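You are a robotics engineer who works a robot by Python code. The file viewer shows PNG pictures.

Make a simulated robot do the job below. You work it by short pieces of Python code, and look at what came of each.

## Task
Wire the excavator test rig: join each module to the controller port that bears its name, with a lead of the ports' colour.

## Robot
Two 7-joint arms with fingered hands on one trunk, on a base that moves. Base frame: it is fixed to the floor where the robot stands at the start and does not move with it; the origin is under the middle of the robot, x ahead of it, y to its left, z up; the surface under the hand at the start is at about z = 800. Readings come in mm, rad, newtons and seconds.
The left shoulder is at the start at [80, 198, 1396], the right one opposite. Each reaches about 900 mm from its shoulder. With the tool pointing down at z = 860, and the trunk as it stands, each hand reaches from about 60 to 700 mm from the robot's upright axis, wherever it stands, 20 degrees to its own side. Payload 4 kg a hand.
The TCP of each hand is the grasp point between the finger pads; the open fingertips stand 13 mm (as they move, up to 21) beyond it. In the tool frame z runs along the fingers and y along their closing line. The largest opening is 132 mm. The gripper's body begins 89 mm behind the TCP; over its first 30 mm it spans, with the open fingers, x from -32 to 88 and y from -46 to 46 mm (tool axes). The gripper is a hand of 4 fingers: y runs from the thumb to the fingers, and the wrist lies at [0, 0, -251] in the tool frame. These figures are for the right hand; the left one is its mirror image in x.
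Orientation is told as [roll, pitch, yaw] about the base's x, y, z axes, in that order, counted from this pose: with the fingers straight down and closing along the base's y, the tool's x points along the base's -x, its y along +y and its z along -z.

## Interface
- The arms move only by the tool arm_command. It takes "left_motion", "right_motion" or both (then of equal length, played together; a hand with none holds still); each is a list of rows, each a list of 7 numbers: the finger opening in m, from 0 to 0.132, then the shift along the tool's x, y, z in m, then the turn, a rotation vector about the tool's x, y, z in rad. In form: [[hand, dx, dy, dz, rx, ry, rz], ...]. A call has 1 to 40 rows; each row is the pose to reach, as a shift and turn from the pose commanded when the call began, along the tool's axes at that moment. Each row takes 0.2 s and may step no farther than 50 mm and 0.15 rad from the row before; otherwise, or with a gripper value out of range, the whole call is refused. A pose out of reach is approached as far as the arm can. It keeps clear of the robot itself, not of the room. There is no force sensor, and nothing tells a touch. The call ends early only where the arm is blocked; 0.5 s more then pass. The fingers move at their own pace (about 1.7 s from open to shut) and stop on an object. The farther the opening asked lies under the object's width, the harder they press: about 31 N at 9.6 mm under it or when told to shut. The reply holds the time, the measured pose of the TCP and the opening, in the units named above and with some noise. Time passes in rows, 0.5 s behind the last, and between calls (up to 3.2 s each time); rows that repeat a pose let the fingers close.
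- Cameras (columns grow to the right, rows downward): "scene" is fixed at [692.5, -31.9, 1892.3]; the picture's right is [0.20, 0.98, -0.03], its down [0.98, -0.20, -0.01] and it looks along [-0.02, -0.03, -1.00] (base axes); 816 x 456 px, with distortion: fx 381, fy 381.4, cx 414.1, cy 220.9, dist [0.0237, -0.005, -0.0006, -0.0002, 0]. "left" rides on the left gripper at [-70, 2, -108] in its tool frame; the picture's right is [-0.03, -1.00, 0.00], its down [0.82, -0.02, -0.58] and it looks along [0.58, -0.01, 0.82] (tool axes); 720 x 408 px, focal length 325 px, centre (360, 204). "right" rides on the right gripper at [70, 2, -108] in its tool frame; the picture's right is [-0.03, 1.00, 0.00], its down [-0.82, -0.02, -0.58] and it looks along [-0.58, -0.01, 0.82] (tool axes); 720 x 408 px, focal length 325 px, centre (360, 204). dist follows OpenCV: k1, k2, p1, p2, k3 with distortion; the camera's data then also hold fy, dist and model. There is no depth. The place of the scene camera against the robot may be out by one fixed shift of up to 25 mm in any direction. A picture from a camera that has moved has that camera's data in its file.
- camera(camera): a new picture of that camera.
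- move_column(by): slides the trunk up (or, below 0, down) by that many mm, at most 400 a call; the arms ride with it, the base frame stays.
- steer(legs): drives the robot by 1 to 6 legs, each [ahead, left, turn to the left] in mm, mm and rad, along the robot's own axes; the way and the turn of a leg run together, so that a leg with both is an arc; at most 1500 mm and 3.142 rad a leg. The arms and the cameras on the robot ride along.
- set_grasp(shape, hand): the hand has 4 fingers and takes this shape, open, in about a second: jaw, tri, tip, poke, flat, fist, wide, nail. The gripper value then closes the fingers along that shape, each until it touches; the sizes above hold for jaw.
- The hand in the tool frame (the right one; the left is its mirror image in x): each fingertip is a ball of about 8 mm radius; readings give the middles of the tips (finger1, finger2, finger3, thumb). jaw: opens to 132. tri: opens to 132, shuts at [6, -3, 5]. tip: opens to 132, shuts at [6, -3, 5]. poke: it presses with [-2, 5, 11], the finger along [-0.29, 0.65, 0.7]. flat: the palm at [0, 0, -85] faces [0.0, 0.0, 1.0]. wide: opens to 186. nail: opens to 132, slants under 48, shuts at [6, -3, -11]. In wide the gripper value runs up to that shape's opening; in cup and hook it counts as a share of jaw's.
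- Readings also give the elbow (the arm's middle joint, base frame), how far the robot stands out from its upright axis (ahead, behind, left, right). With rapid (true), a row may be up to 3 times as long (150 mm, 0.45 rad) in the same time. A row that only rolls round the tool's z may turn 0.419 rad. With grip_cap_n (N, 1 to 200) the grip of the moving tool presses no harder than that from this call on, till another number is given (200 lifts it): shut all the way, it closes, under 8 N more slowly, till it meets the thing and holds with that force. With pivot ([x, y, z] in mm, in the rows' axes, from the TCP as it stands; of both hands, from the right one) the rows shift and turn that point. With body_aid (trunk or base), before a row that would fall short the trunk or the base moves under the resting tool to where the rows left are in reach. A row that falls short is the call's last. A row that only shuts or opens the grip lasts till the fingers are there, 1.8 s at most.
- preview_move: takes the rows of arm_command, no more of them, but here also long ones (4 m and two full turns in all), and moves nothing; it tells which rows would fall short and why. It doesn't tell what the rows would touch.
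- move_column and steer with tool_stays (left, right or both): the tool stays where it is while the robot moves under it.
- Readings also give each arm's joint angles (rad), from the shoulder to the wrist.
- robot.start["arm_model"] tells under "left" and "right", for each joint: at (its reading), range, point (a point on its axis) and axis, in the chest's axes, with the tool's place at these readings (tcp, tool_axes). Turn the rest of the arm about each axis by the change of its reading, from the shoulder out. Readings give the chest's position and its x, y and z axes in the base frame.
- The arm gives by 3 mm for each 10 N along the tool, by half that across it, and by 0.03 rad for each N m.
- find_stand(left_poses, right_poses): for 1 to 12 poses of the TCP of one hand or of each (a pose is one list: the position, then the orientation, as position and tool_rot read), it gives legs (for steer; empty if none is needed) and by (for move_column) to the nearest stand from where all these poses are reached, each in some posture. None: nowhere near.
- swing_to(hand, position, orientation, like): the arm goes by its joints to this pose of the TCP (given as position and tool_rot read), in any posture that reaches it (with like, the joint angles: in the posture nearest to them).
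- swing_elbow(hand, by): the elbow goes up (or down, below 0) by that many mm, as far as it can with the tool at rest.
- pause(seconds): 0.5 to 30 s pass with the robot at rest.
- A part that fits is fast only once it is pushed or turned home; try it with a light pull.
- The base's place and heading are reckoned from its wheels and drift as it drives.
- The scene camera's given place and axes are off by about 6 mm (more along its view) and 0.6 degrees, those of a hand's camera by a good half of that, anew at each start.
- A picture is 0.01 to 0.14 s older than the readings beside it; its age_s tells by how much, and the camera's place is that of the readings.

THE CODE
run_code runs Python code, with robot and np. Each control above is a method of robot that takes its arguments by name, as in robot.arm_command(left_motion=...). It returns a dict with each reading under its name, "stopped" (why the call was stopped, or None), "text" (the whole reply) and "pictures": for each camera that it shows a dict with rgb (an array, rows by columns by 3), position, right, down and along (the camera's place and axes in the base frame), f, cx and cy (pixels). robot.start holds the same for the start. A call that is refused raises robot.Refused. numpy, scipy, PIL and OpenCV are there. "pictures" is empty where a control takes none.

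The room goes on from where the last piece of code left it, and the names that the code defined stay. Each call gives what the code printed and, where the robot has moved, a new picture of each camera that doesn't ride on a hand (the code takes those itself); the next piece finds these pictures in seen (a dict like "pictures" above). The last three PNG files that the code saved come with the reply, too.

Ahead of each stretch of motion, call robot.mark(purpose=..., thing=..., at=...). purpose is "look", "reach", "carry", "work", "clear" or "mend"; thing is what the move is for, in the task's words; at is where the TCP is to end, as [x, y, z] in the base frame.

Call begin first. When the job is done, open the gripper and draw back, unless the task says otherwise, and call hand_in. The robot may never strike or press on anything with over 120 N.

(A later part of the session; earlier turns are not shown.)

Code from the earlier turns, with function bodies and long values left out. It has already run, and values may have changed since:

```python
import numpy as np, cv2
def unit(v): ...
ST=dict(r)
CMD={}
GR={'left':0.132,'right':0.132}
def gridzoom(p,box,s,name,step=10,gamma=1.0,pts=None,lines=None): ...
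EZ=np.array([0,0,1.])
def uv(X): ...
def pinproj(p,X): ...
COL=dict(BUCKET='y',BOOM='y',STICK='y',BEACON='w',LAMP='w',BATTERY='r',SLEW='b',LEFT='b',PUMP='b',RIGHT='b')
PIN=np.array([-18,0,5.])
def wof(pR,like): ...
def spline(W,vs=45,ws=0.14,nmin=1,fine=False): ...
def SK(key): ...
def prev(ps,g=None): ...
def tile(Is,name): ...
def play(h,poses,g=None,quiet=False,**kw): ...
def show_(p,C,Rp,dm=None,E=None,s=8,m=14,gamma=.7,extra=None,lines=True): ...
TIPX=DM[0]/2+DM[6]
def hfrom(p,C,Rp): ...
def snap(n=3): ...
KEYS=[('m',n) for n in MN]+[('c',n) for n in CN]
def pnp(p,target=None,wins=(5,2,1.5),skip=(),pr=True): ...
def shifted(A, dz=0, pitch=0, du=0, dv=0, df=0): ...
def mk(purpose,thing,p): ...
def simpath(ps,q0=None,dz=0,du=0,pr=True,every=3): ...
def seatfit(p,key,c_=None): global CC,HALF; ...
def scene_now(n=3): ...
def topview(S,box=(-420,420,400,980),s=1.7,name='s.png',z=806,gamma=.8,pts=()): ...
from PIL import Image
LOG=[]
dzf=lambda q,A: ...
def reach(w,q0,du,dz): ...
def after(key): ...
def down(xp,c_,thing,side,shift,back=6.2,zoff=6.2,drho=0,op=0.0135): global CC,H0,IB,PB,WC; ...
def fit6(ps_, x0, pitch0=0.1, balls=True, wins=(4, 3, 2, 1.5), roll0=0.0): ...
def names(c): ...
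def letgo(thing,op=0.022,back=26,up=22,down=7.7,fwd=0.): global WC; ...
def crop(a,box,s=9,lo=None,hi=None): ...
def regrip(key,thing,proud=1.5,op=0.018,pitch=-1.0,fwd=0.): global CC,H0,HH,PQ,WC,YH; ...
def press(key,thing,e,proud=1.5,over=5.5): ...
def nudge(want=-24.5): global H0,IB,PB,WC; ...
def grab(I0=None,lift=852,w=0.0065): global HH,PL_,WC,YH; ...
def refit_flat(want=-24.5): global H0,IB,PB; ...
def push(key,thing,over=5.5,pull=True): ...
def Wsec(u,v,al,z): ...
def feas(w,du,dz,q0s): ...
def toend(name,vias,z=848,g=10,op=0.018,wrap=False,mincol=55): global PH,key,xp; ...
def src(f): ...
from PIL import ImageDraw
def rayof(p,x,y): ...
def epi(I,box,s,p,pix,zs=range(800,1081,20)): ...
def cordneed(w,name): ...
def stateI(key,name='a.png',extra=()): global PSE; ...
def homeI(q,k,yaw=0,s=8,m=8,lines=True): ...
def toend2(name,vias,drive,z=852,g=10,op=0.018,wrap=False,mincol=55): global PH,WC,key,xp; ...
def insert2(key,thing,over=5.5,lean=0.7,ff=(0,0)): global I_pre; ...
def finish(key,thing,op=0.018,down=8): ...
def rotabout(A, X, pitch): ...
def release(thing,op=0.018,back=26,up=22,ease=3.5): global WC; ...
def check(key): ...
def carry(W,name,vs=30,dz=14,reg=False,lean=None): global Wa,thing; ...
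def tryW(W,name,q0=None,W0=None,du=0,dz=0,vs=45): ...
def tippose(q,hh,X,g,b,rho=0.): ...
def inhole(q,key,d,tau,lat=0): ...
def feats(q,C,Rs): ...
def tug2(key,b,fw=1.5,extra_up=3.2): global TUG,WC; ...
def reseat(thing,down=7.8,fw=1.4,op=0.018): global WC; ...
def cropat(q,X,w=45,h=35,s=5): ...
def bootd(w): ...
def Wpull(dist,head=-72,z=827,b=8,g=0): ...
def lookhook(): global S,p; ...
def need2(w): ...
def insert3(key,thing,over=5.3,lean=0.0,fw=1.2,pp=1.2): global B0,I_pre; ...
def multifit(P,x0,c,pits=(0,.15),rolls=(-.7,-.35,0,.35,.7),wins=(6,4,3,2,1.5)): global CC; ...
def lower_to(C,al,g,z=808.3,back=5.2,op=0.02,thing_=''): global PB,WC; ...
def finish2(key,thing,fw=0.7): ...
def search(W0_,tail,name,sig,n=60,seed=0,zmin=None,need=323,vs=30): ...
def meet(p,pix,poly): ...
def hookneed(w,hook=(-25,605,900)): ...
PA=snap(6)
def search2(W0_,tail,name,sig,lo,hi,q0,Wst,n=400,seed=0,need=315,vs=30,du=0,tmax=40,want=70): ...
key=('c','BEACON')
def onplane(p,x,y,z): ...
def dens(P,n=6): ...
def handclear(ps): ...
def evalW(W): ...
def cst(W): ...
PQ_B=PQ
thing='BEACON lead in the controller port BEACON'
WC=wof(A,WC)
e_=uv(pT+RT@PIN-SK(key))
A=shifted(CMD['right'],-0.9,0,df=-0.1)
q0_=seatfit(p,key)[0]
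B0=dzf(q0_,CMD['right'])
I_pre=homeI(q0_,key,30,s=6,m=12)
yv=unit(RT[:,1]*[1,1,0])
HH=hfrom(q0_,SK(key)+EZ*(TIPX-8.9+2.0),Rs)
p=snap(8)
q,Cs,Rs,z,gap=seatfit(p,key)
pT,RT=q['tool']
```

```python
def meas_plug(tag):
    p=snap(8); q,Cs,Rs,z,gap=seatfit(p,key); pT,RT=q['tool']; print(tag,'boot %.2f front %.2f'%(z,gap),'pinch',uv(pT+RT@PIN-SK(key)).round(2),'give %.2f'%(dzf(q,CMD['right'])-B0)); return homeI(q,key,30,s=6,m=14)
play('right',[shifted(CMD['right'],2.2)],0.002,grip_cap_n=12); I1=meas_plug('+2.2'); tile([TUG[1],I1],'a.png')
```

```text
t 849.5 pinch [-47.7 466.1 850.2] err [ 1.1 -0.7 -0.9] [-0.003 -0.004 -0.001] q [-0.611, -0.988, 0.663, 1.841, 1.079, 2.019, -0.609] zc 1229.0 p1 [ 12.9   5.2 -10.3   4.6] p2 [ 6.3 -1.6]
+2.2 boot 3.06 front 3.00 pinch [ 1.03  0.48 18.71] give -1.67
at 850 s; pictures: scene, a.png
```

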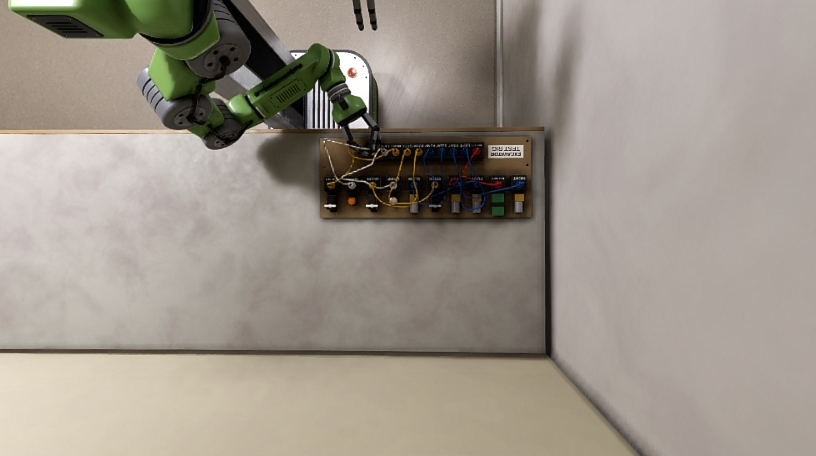

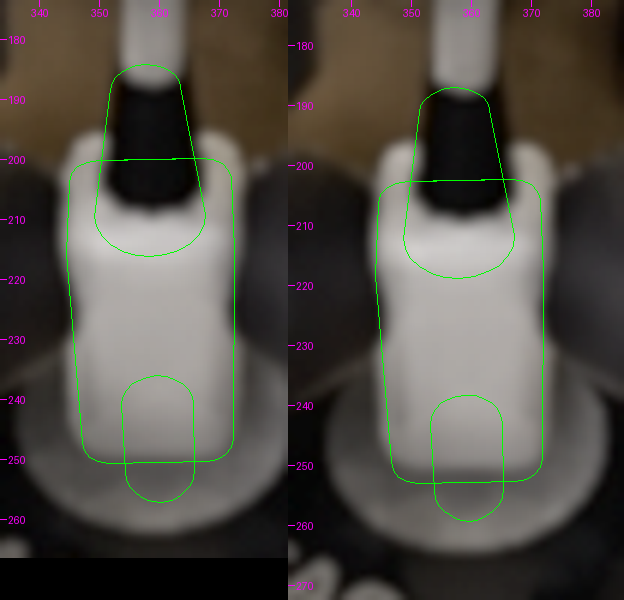

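```python
for tag,p_,q_,Cs_,Rs_ in LOG:
    A_=p_['cmd']; zc=uv(A_[0]+A_[1]@PIN); zh=uv(q_['tool'][0]+q_['tool'][1]@PIN); zm=uv(p_['tool'][0]+p_['tool'][1]@PIN); print(tag,zc.round(2),(zh-zc).round(2),(zm-zc).round(2),uv(Cs_).round(1))
tile([show_(q_,Cs_,Rs_,None,None,s=6,m=12) for tag,p_,q_,Cs_,Rs_ in LOG],'a.png')
```

```text
grip [-48.58 556.54 851.66] [-0.21 -0.31  0.45] [-1.44  0.02 -0.04] [-47.6 556.6 844. ]
up2 [-48.58 556.54 853.66] [-0.79 -0.65 -1.32] [-1.06 -1.11 -1.65] [-47.6 556.6 844. ]
up4 [-48.58 556.54 855.66] [-0.34 -0.58 -2.64] [ 0.68 -2.49 -4.14] [-47.6 556.6 844. ]
up6 [-48.58 556.54 857.66] [ 0.05 -1.12  0.15] [ 0.6  -2.04 -0.35] [-47.6 556.6 844. ]
at 850 s; pictures: a.png
```

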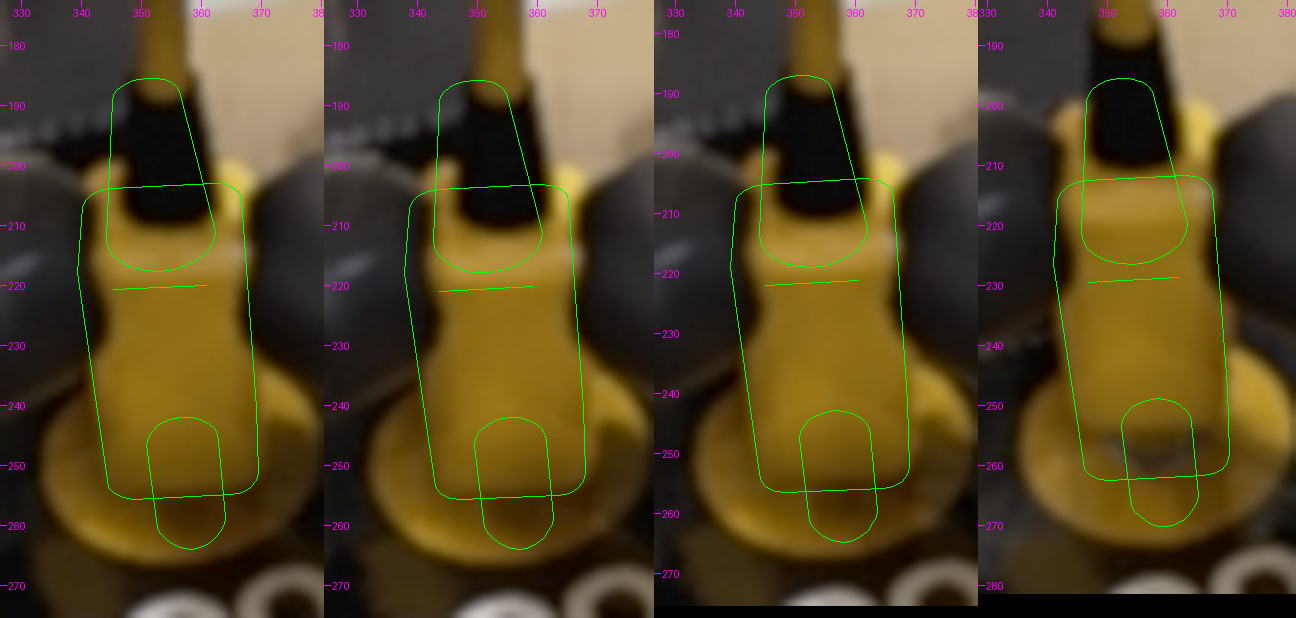

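```python
A=CMD['right']; mk('work',thing,shifted(A,-9.8)[0])
play('right',[shifted(A,-3,df=.1),shifted(A,-6.2,df=.7),shifted(A,-8.3,df=1.1),shifted(A,-9.8,df=1.3)],0.002,grip_cap_n=200)
I1=meas_plug('pressed')
release(thing,op=0.018,back=30,up=12,ease=3.2); S=check(key)
```

```text
t 850.7 pinch [-45.8 466.4 848.4] err [ 2.1 -1.8  7.1] [-0.002  0.008  0.002] q [-0.604, -0.976, 0.653, 1.826, 1.077, 2.005, -0.588] zc 1228.4 p1 [11.9  4.5 -9.7  4.9] p2 [ 6.3 -1.4]
pressed boot 0.85 front 1.70 pinch [ 1.73 -0.25 16.79] give 6.21
t 852.4 pinch [-61.6 440.4 856.4] err [ 1.4 -1.6 -0.2] [ 0.002 -0.    -0.001] q [-0.803, -1.023, 0.724, 1.841, 0.932, 2.316, -0.775] zc 1229.1 p1 [ 17.    5.1 -16.4   4.5] p2 [ 17.6 -17.5]
free plug: boot -0.48 front 1.35
at 853 s; pictures: scene, a.png, s.png
```

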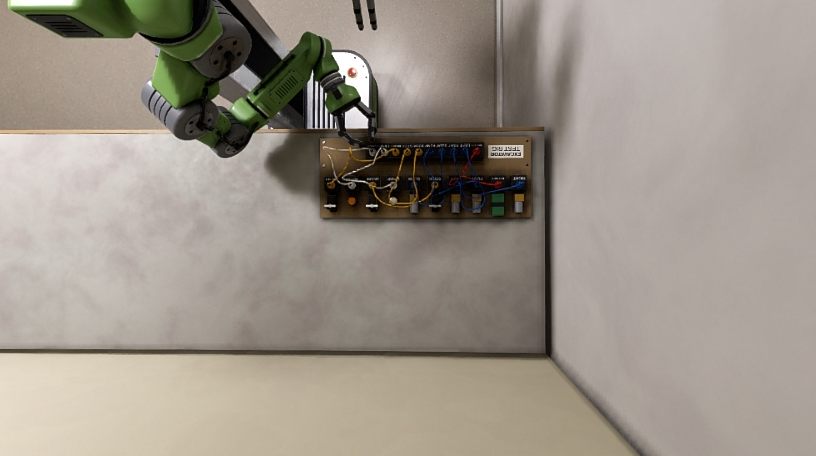

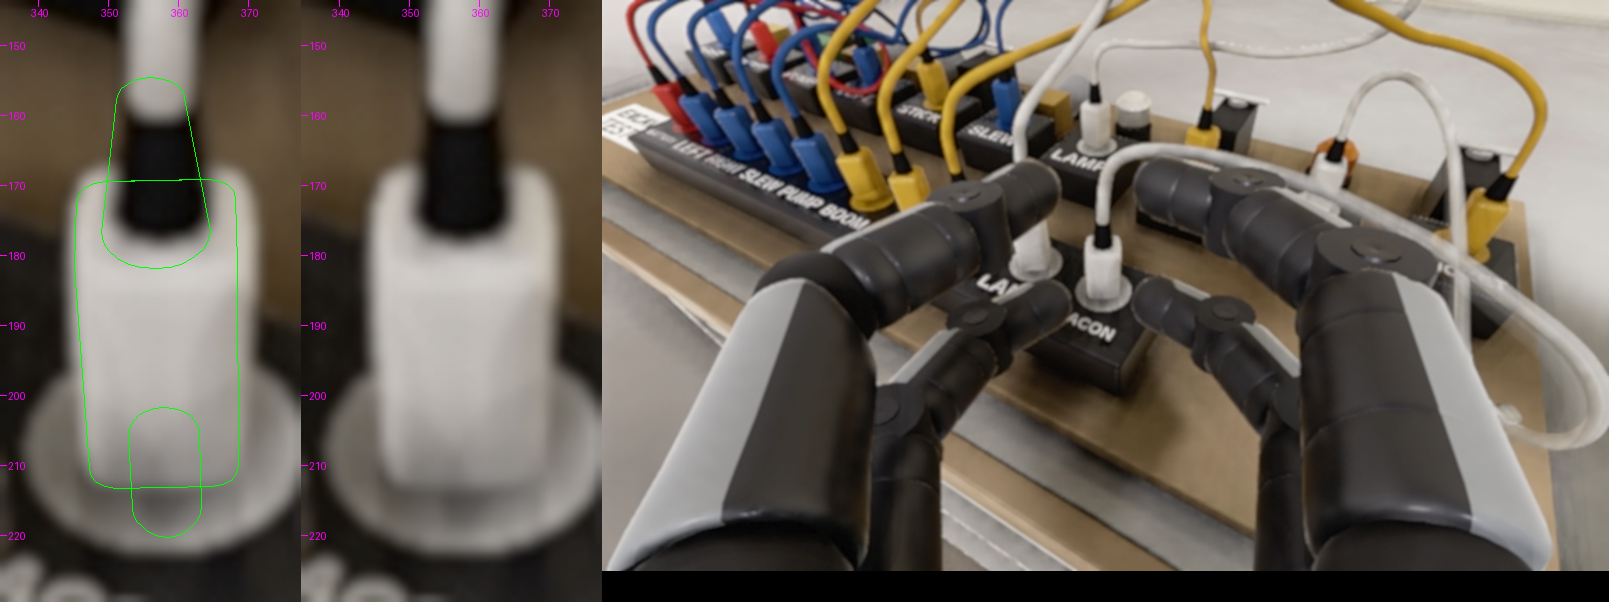

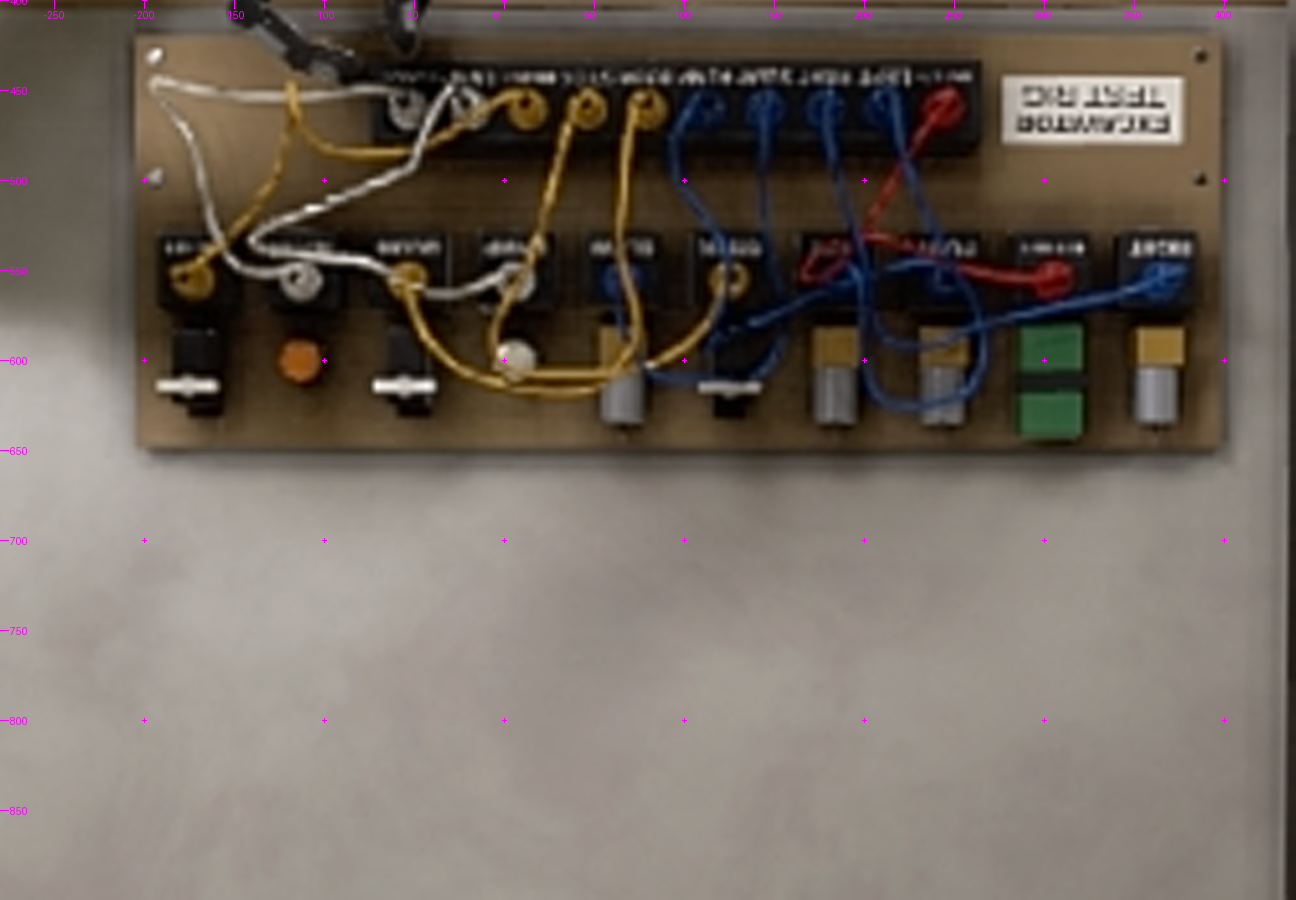

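```python
def allhome(p,keys,name,yaws=None,S_=None):
    q=pnp(p,None,pr=True); Is=[]
    for k in keys:
        X=SK(k); px=pinproj(q,X+EZ*15)[0]; d=(X-q['position'])@q['along']
        if d<40 or not(8<px[0]<712 and 12<px[1]<396): print('not seen',k); continue
        s=float(np.clip(d/28,5,14)); I=homeI(q,k,30 if k[0]=='c' else 6,s=int(round(s)),m=6)
        I=I.resize((int(I.width*380/I.height),380)); ImageDraw.Draw(I).text((4,366),k[0]+k[1]+' %d'%d,fill=(0,255,255)); Is.append(I)
    rows=[[]]
    for I in Is:
        if sum(a.width for a in rows[-1])+I.width>1850: rows.append([])
        rows[-1].append(I)
    O=Image.new('RGB',(1850,380*len(rows)))
    for j,r in enumerate(rows):
        x=0
        for I in r: O.paste(I,(x,380*j)); x+=I.width
    O.save(name); return q
PF1=snap(12); print(KEYS); q=allhome(PF1,KEYS,'a.png')
```

```text
[('m', 'BUCKET'), ('m', 'BEACON'), ('m', 'BOOM'), ('m', 'LAMP'), ('m', 'SLEW'), ('m', 'STICK'), ('m', 'LEFT'), ('m', 'PUMP'), ('m', 'BATTERY'), ('m', 'RIGHT'), ('c', 'BEACON'), ('c', 'LAMP'), ('c', 'BUCKET'), ('c', 'STICK'), ('c', 'BOOM'), ('c', 'PUMP'), ('c', 'SLEW'), ('c', 'RIGHT'), ('c', 'LEFT'), ('c', 'BATTERY')]
pnp d [-0.83  1.08  2.08] rot [ 0.001  0.006 -0.004] {'mBUCKET': (19, np.float64(-0.02)), 'mLAMP': (23, np.float64(0.01)), 'mSTICK': (25, np.float64(-0.0)), 'cBEACON': (17, np.float64(0.03)), 'cLAMP': (15, np.float64(-0.0)), 'cBOOM': (24, np.float64(0.12)), 'cPUMP': (24, np.float64(0.08)), 'cSLEW': (21, np.float64(0.06)), 'cRIGHT': (15, np.float64(0.04)), 'cLEFT': (19, np.float64(0.01)), 'cBATTERY': (15, np.float64(0.01))} med 0.08
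at 853 s; pictures: a.png
```

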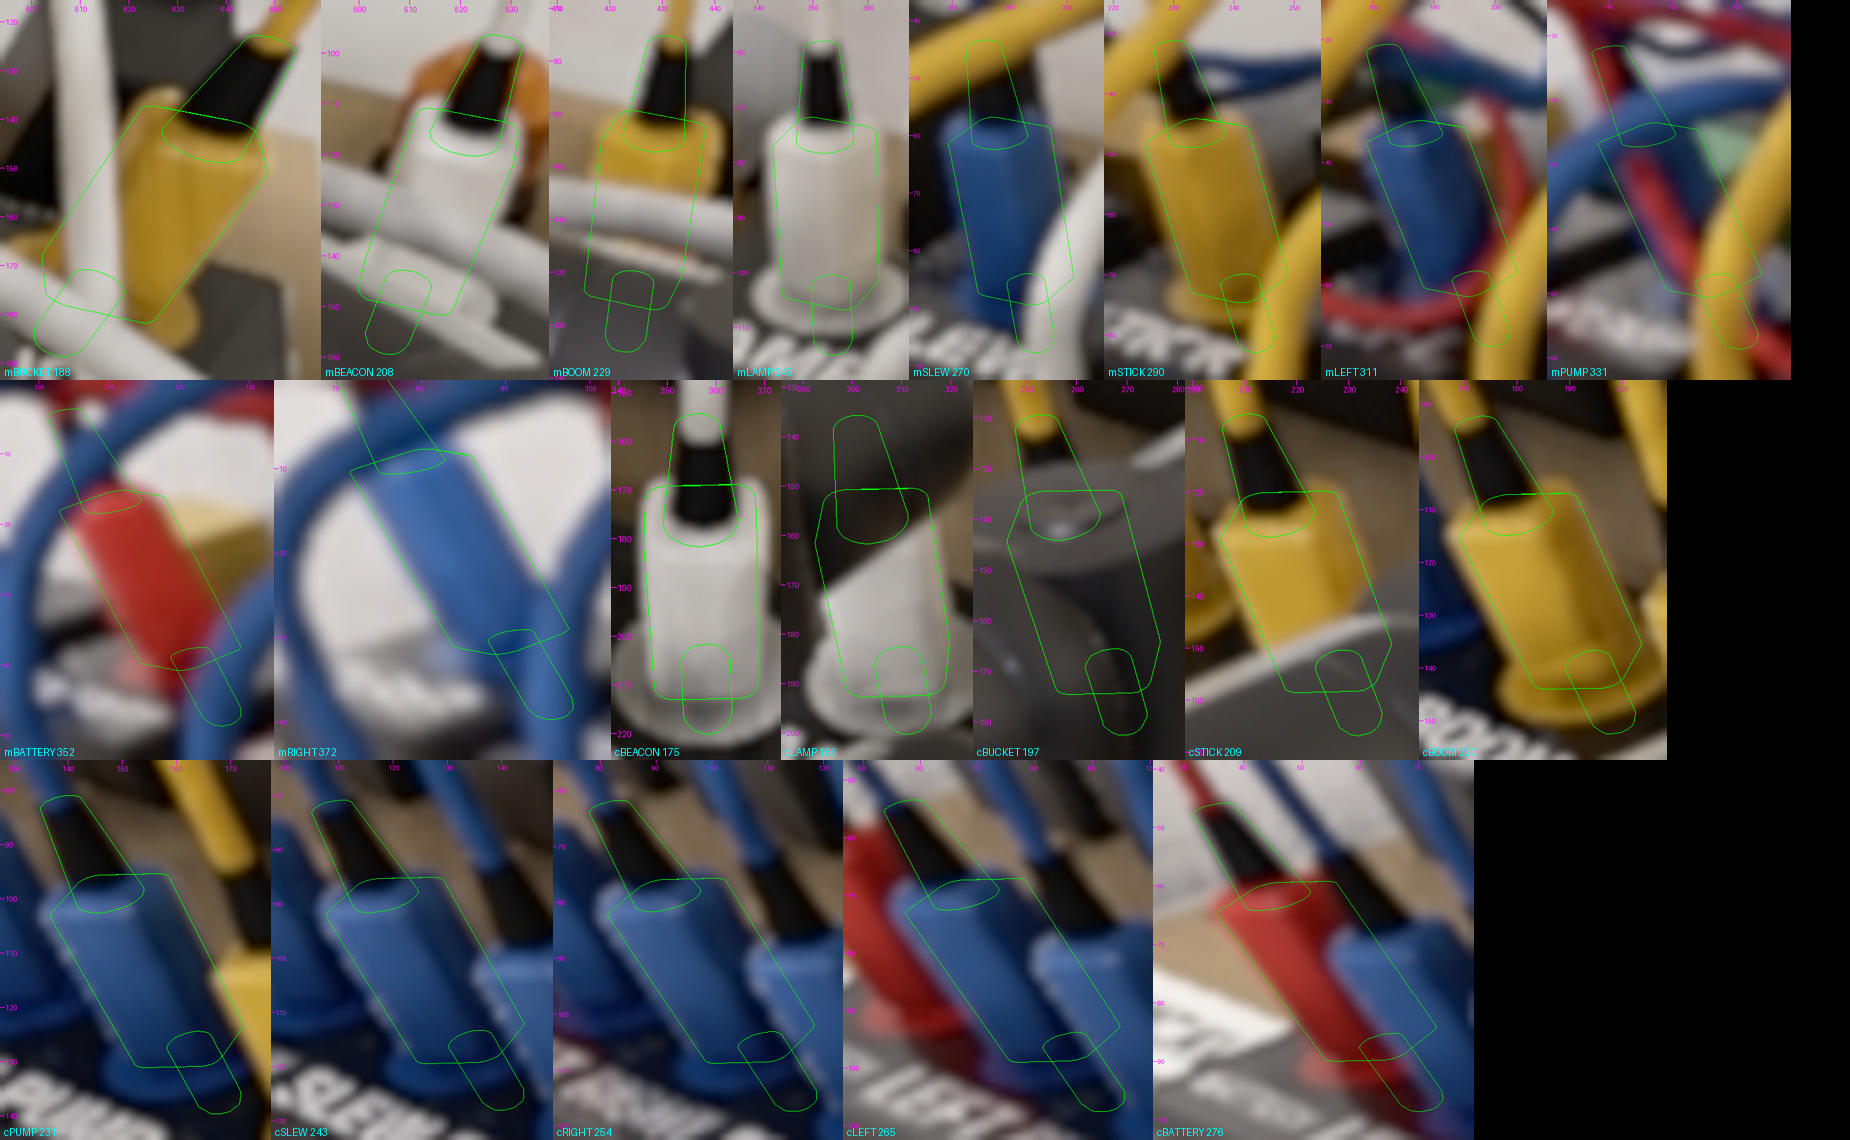

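```python
Wf=[[-78,408,868,30,80,0],[-45,368,935,30,81,0],[45,362,985,28,82,0]]
print(WC,tryW(Wf,'BEACON',vs=30)[:5])
ps=spline([WC]+[np.array(w,float) for w in Wf],vs=30,ws=.146); q_,bad,cc,le=simpath(ps,pr=False); print(len(ps),bad,cc,prev(ps))
if not bad and cc>55:
    mk('clear','the wired rig',ps[-1][0]); n=len(ps); gs=[0.018]*2+list(np.linspace(0.03,0.132,n-2))
    r=play('right',ps,gs); WC=np.array(Wf[-1],float)
    PF2=snap(12); q=allhome(PF2,KEYS,'a.png'); tile([gridzoom(PF2,(0,0,720,408),2.5,None,step=0,gamma=.7)],'b.png')
    S=scene_now(10); topview(S,(-260,440,380,700),2.6,'s.png')
```

```text
[-63.005 442.056 856.539  29.948  78.634   0.27 ] (np.int64(2), 125, 970, 9, array([-0.72, -0.76,  1.19,  1.48,  0.78,  2.32, -1.17]))
PREVIEW right hand would fall short: row 3 (row 3: joint 2, 6 at its end (1 is at the shoulder); short by 9.0 mm and 0.0 rad; another posture of the arm reaches the last pose; with body_aid the robot looks for a place from which the rows are in reach)
9 2 125.14734821239934 False
at 853 s; pictures: scene
```

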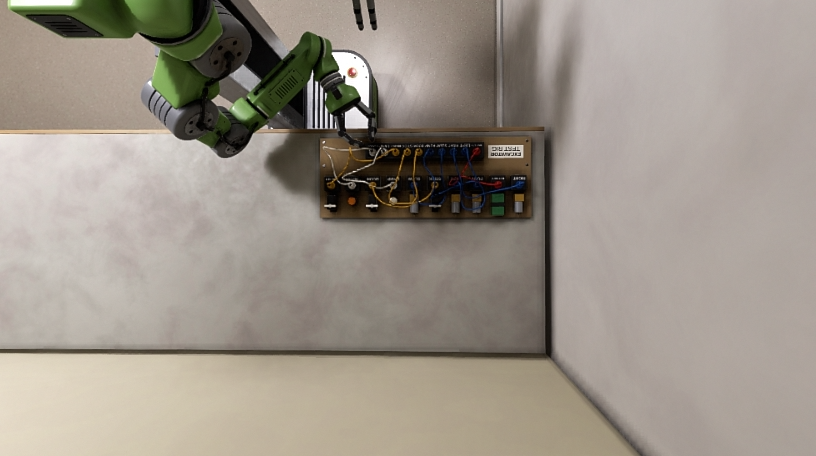

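```python
Wf=[[-54,416,866,29,79,0],[-5,390,922,29,80,0],[55,368,985,28,82,0]]
ps=spline([WC]+[np.array(w,float) for w in Wf],vs=28,ws=.146); q_,bad,cc,le=simpath(ps,pr=False); ok=prev(ps); print(len(ps),bad,cc,ok,[uv(p_+R_@PIN).round() for p_,R_ in ps])
if not bad and cc>55 and ok:
    mk('clear','the wired rig',ps[-1][0]); n=len(ps); gs=[0.018]*3+list(np.linspace(0.035,0.132,n-3))
    r=play('right',ps,gs); WC=np.array(Wf[-1],float)
    PF2=snap(12); q=allhome(PF2,KEYS,'a.png'); tile([gridzoom(PF2,(0,0,720,408),2.5,None,step=0,gamma=.7)],'b.png')
    S=scene_now(10); topview(S,(-260,440,380,700),2.6,'s.png')
```

```text
9 0 123.82847153610706 True [array([-60., 429., 860.]), array([-49., 411., 871.]), array([-34., 402., 889.]), array([-18., 395., 907.]), array([ -2., 389., 925.]), array([ 14., 382., 942.]), array([ 30., 376., 960.]), array([ 47., 370., 977.]), array([ 55., 368., 985.])]
t 854.9 pinch [ 56.8 367.8 986. ] err [ 1.9 -0.2  1. ] [-0.001 -0.005 -0.003] q [-0.688, -0.599, 0.979, 1.627, 0.798, 2.272, -1.241] zc 1226.3 p1 [ 48.7   6.3 -49.    6. ] p2 [ 49.3 -50.4]
pnp d [0.26 0.77 1.32] rot [0.001 0.002 0.001] {'mSLEW': (20, np.float64(0.03)), 'mSTICK': (16, np.float64(0.02)), 'mPUMP': (16, np.float64(0.01)), 'mRIGHT': (20, np.float64(0.0)), 'cBEACON': (19, np.float64(0.03)), 'cLAMP': (23, np.float64(0.02)), 'cBUCKET': (38, np.float64(0.0)), 'cSTICK': (39, np.float64(0.02)), 'cBOOM': (38, np.float64(0.04)), 'cPUMP': (31, np.float64(-0.03)), 'cSLEW': (29, np.float64(-0.08)), 'cRIGHT': (38, np.float64(-0.0)), 'cLEFT': (33, np.float64(-0.03)), 'cBATTERY': (38, np.float64(0.06))} med 0.08
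at 855 s; pictures: scene, a.png, b.png, s.png
```

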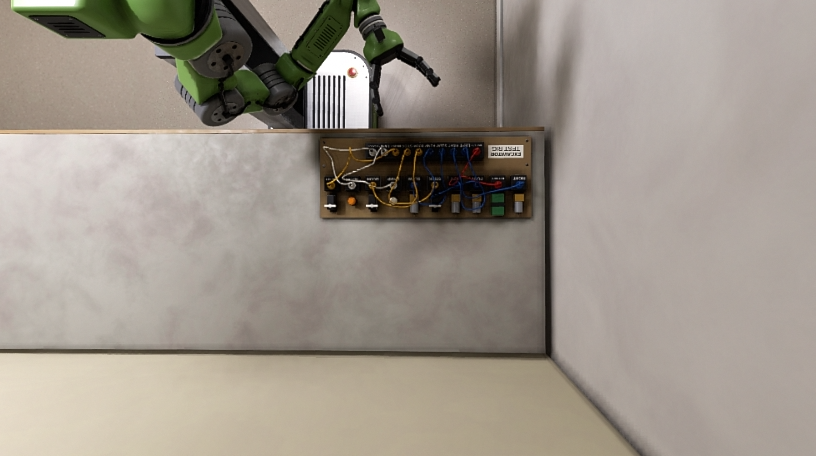

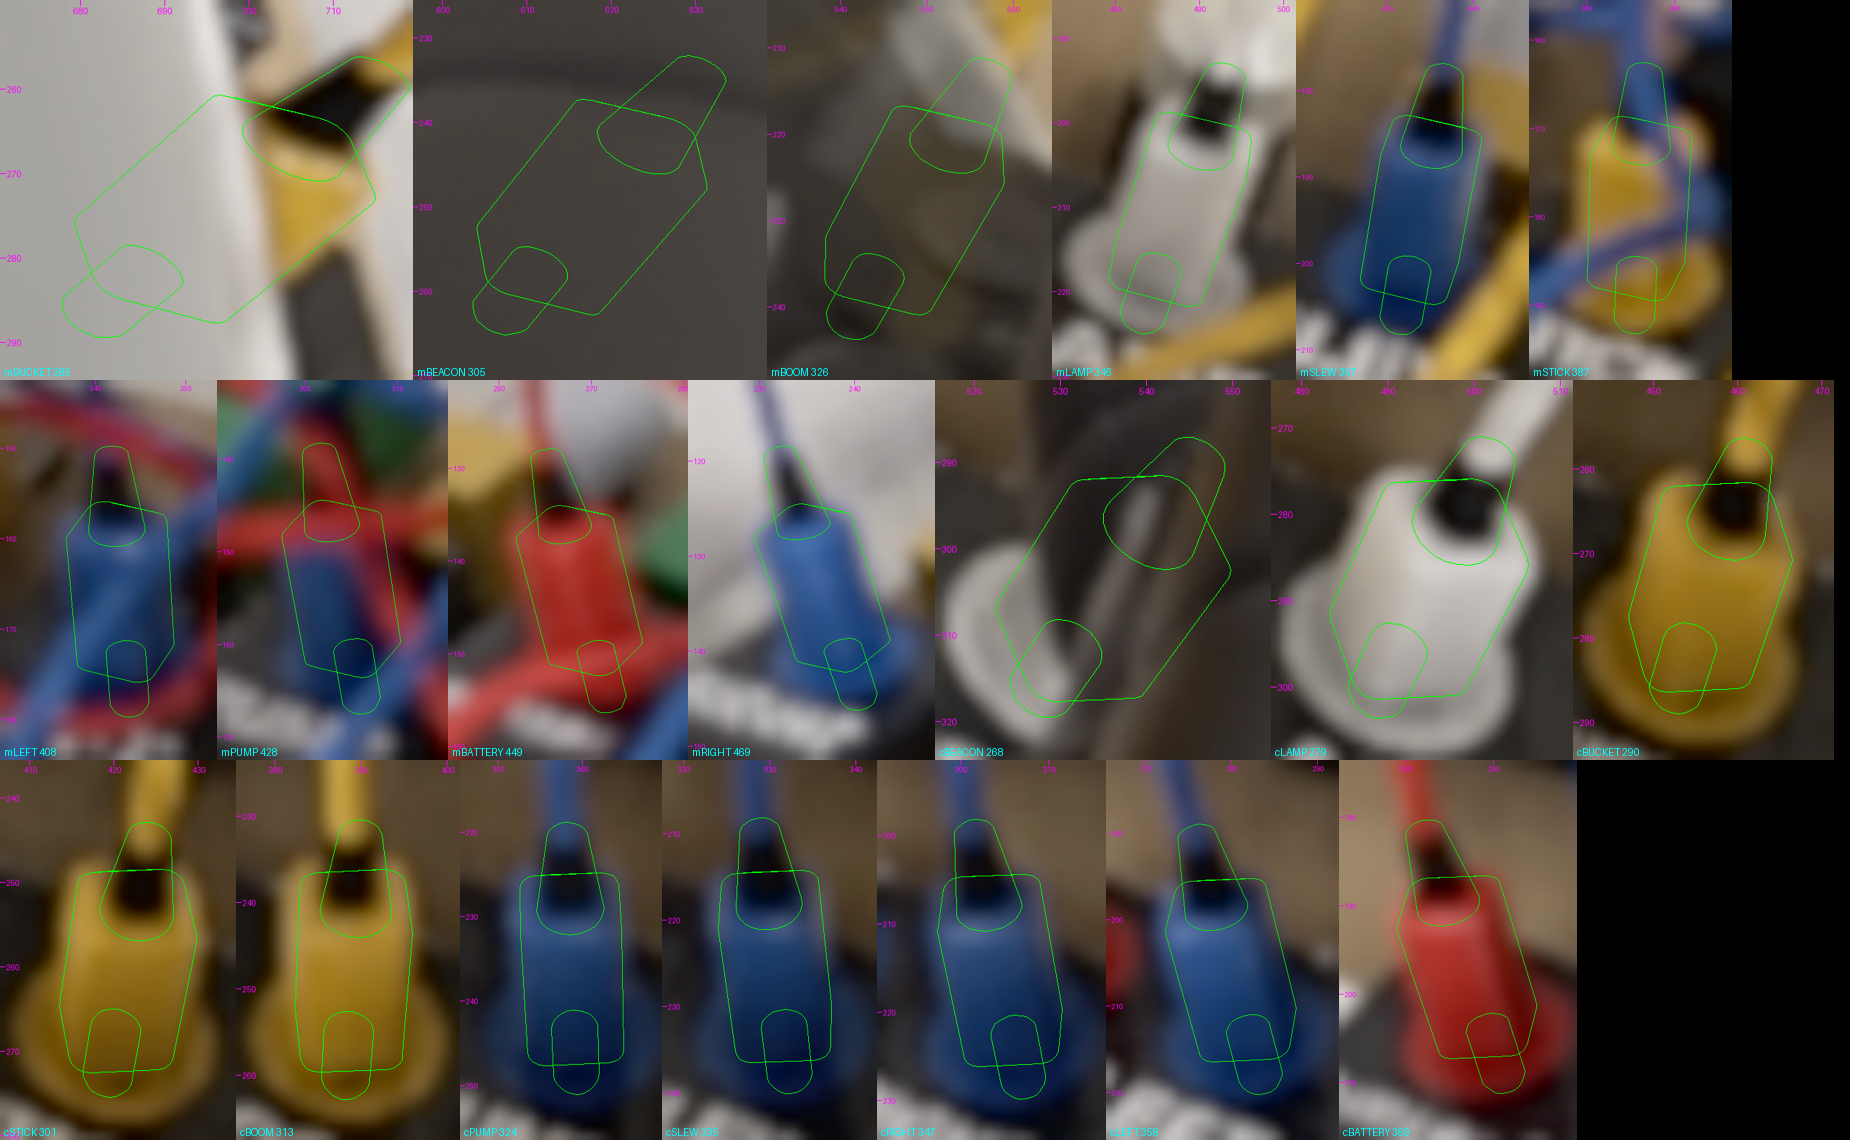

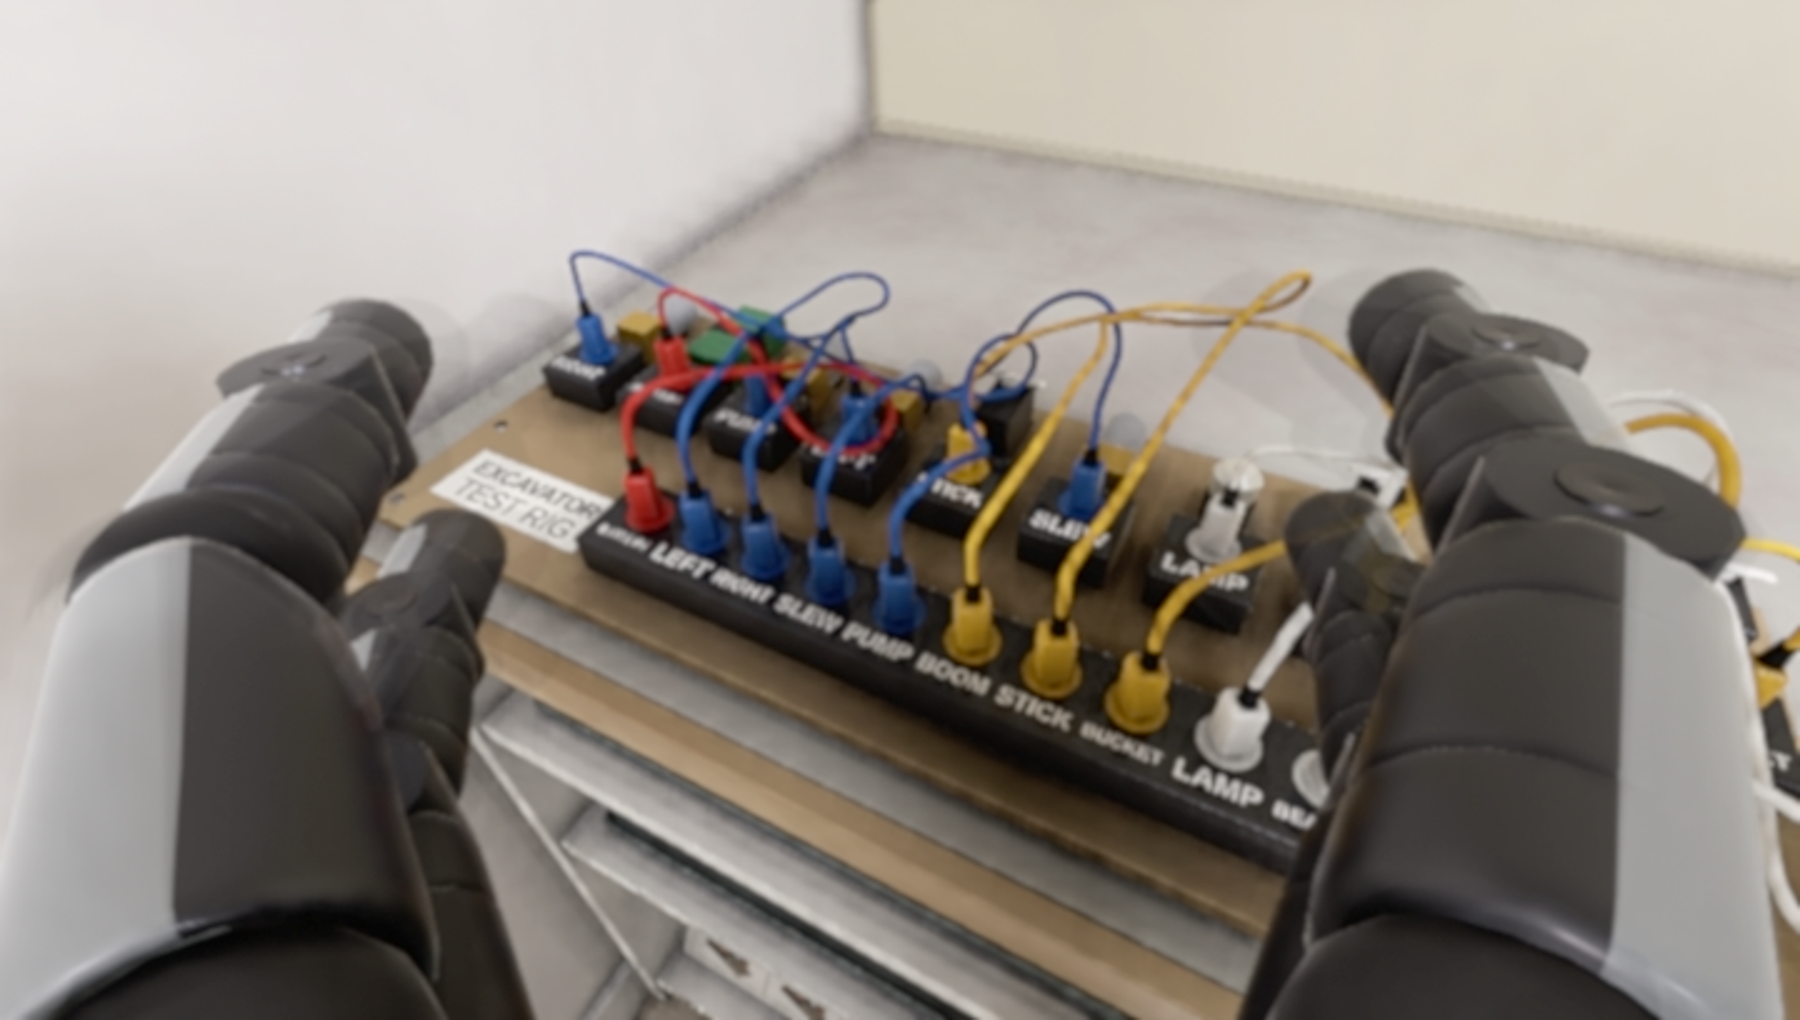

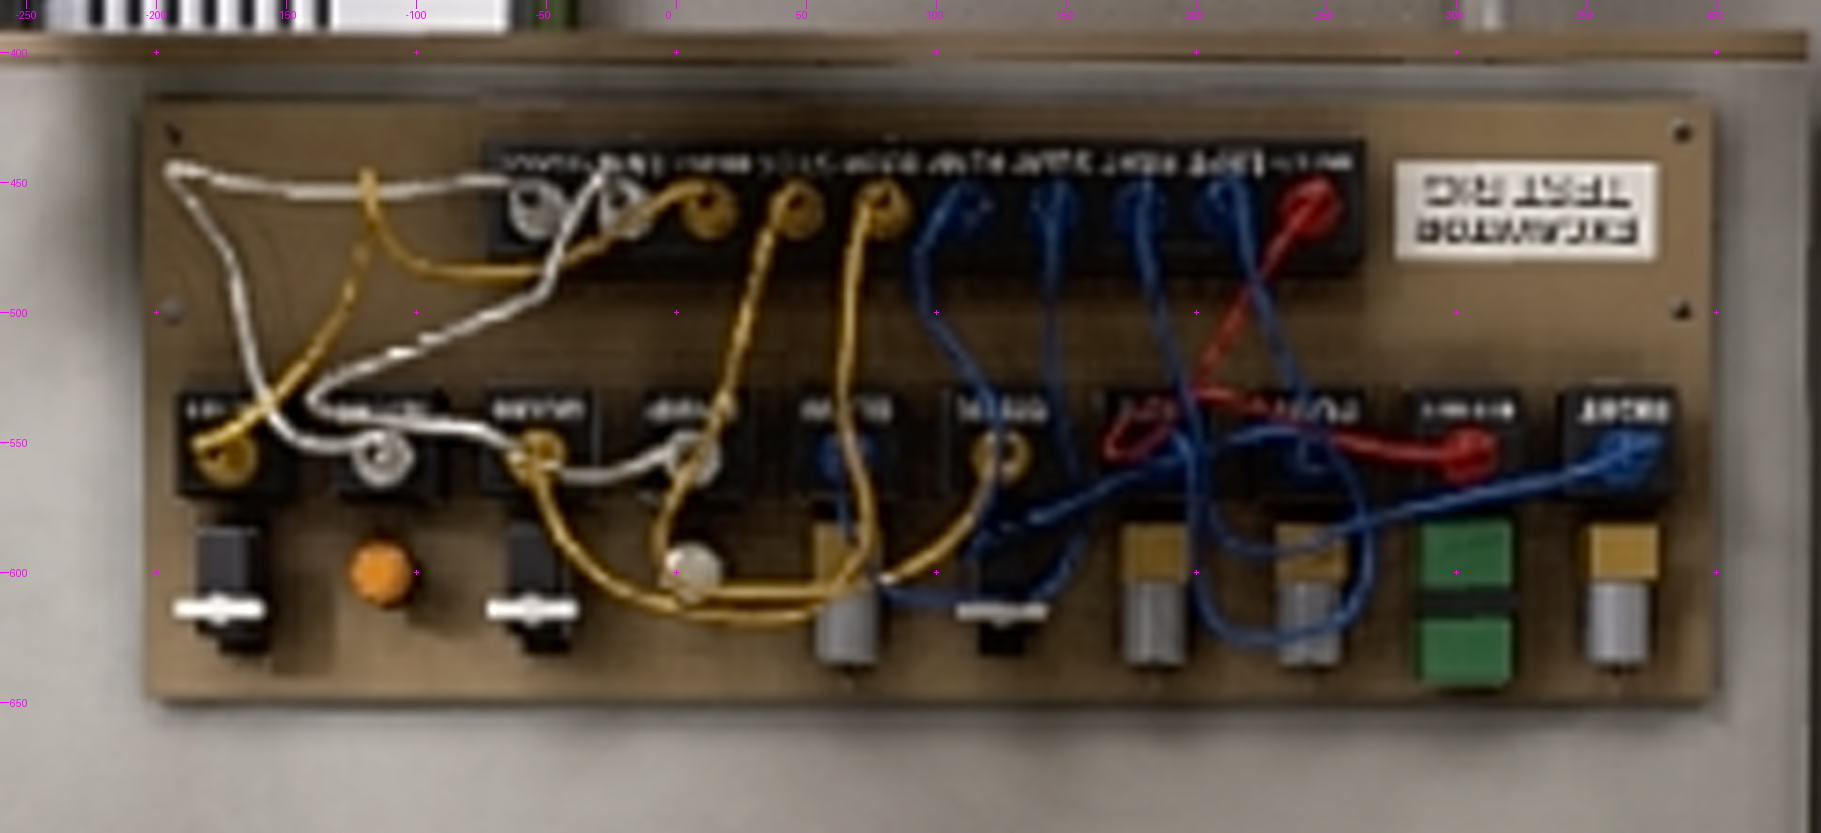

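```python
PF3=snap(20); k=('m','PUMP'); Is=[]
for p_ in (PF3,PF1,PA,PQ_B):
    q=pnp(p_,None,pr=False); q=dict(q); q['rgb']=255*(np.asarray(q['rgb'],float)/255)**.75
    try:
        for ln in (True,False):
            I=homeI(q,k,0,s=12,m=7,lines=ln); Is.append(I.resize((int(I.width*440/I.height),440)))
    except Exception as ex: print(ex)
O=Image.new('RGB',(1600,880))
for i,I in enumerate(Is): O.paste(I,((i//2)*400,(i%2)*440))
O.save('a.png'); tile([gridzoom(PF3,(210,90,520,280),5.8,None,step=0,gamma=.7)],'b.png'); print(ST['right_fingertips'], GR)
```

```text
[[18.3, 49.3, 6.2], [-17.4, 48.7, 6.3], [-18.3, -49.0, 6.0], [17.6, -50.4, 5.6]] {'left': 0.132, 'right': np.float64(0.132)}
at 855 s; pictures: a.png, b.png
```

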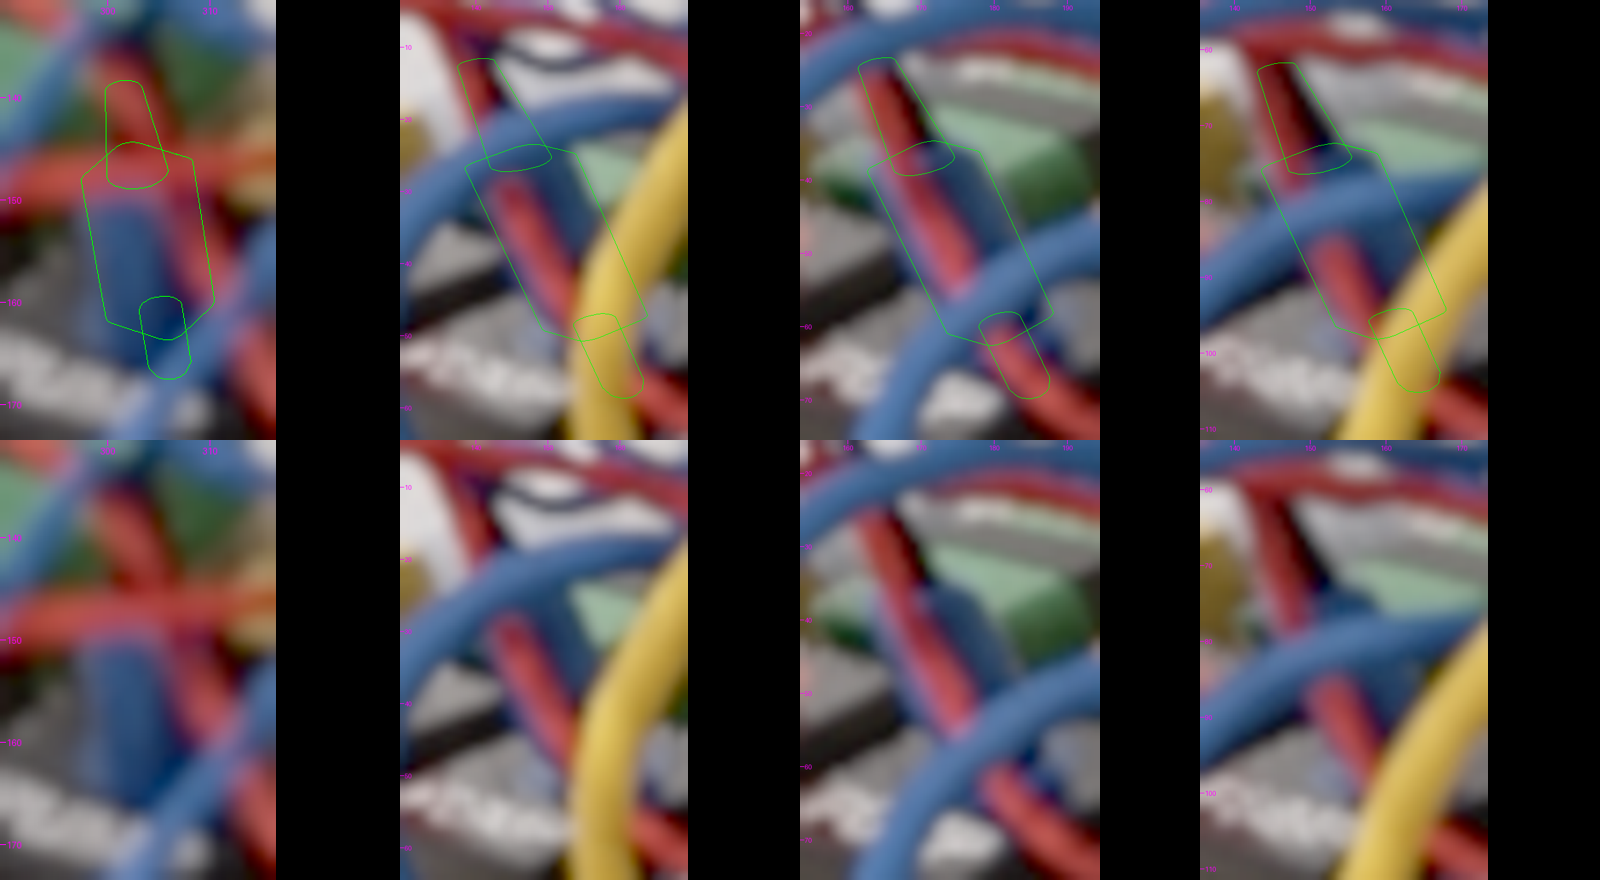

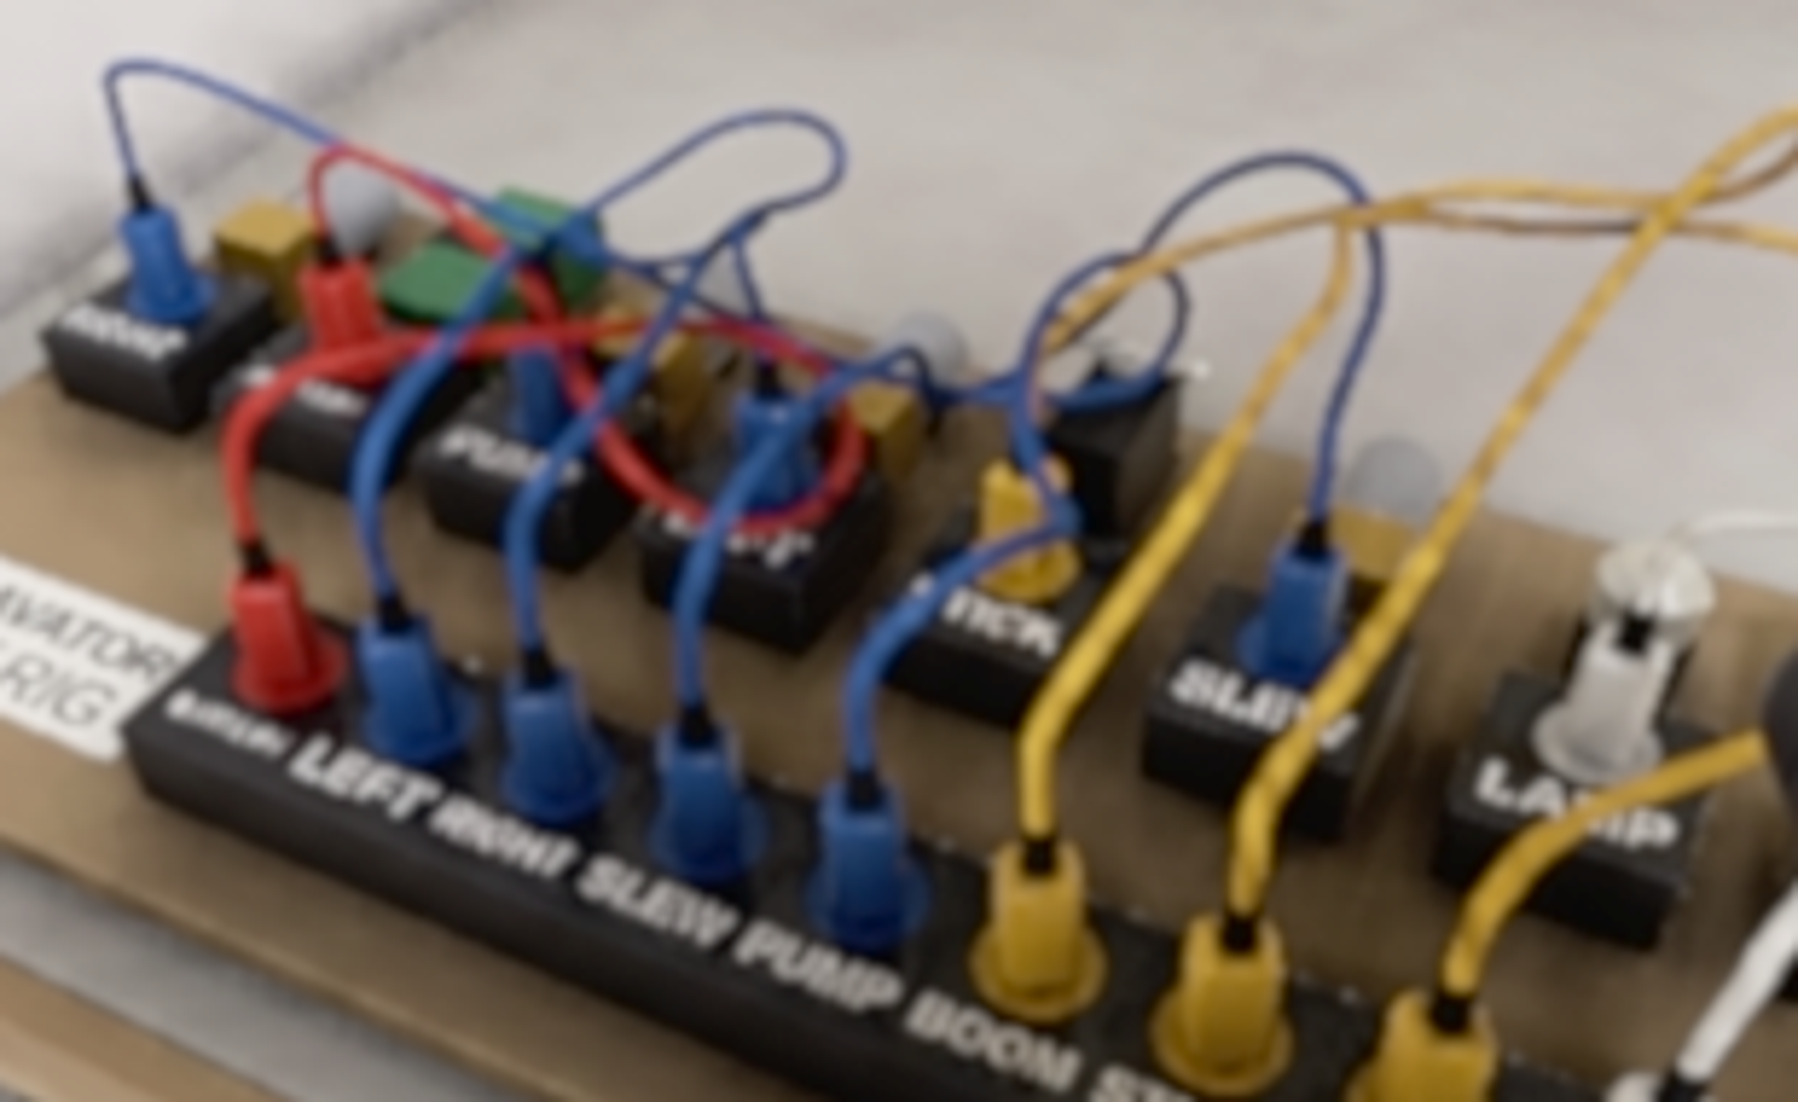

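Request:
hand_in()

```text
Handed in.
```

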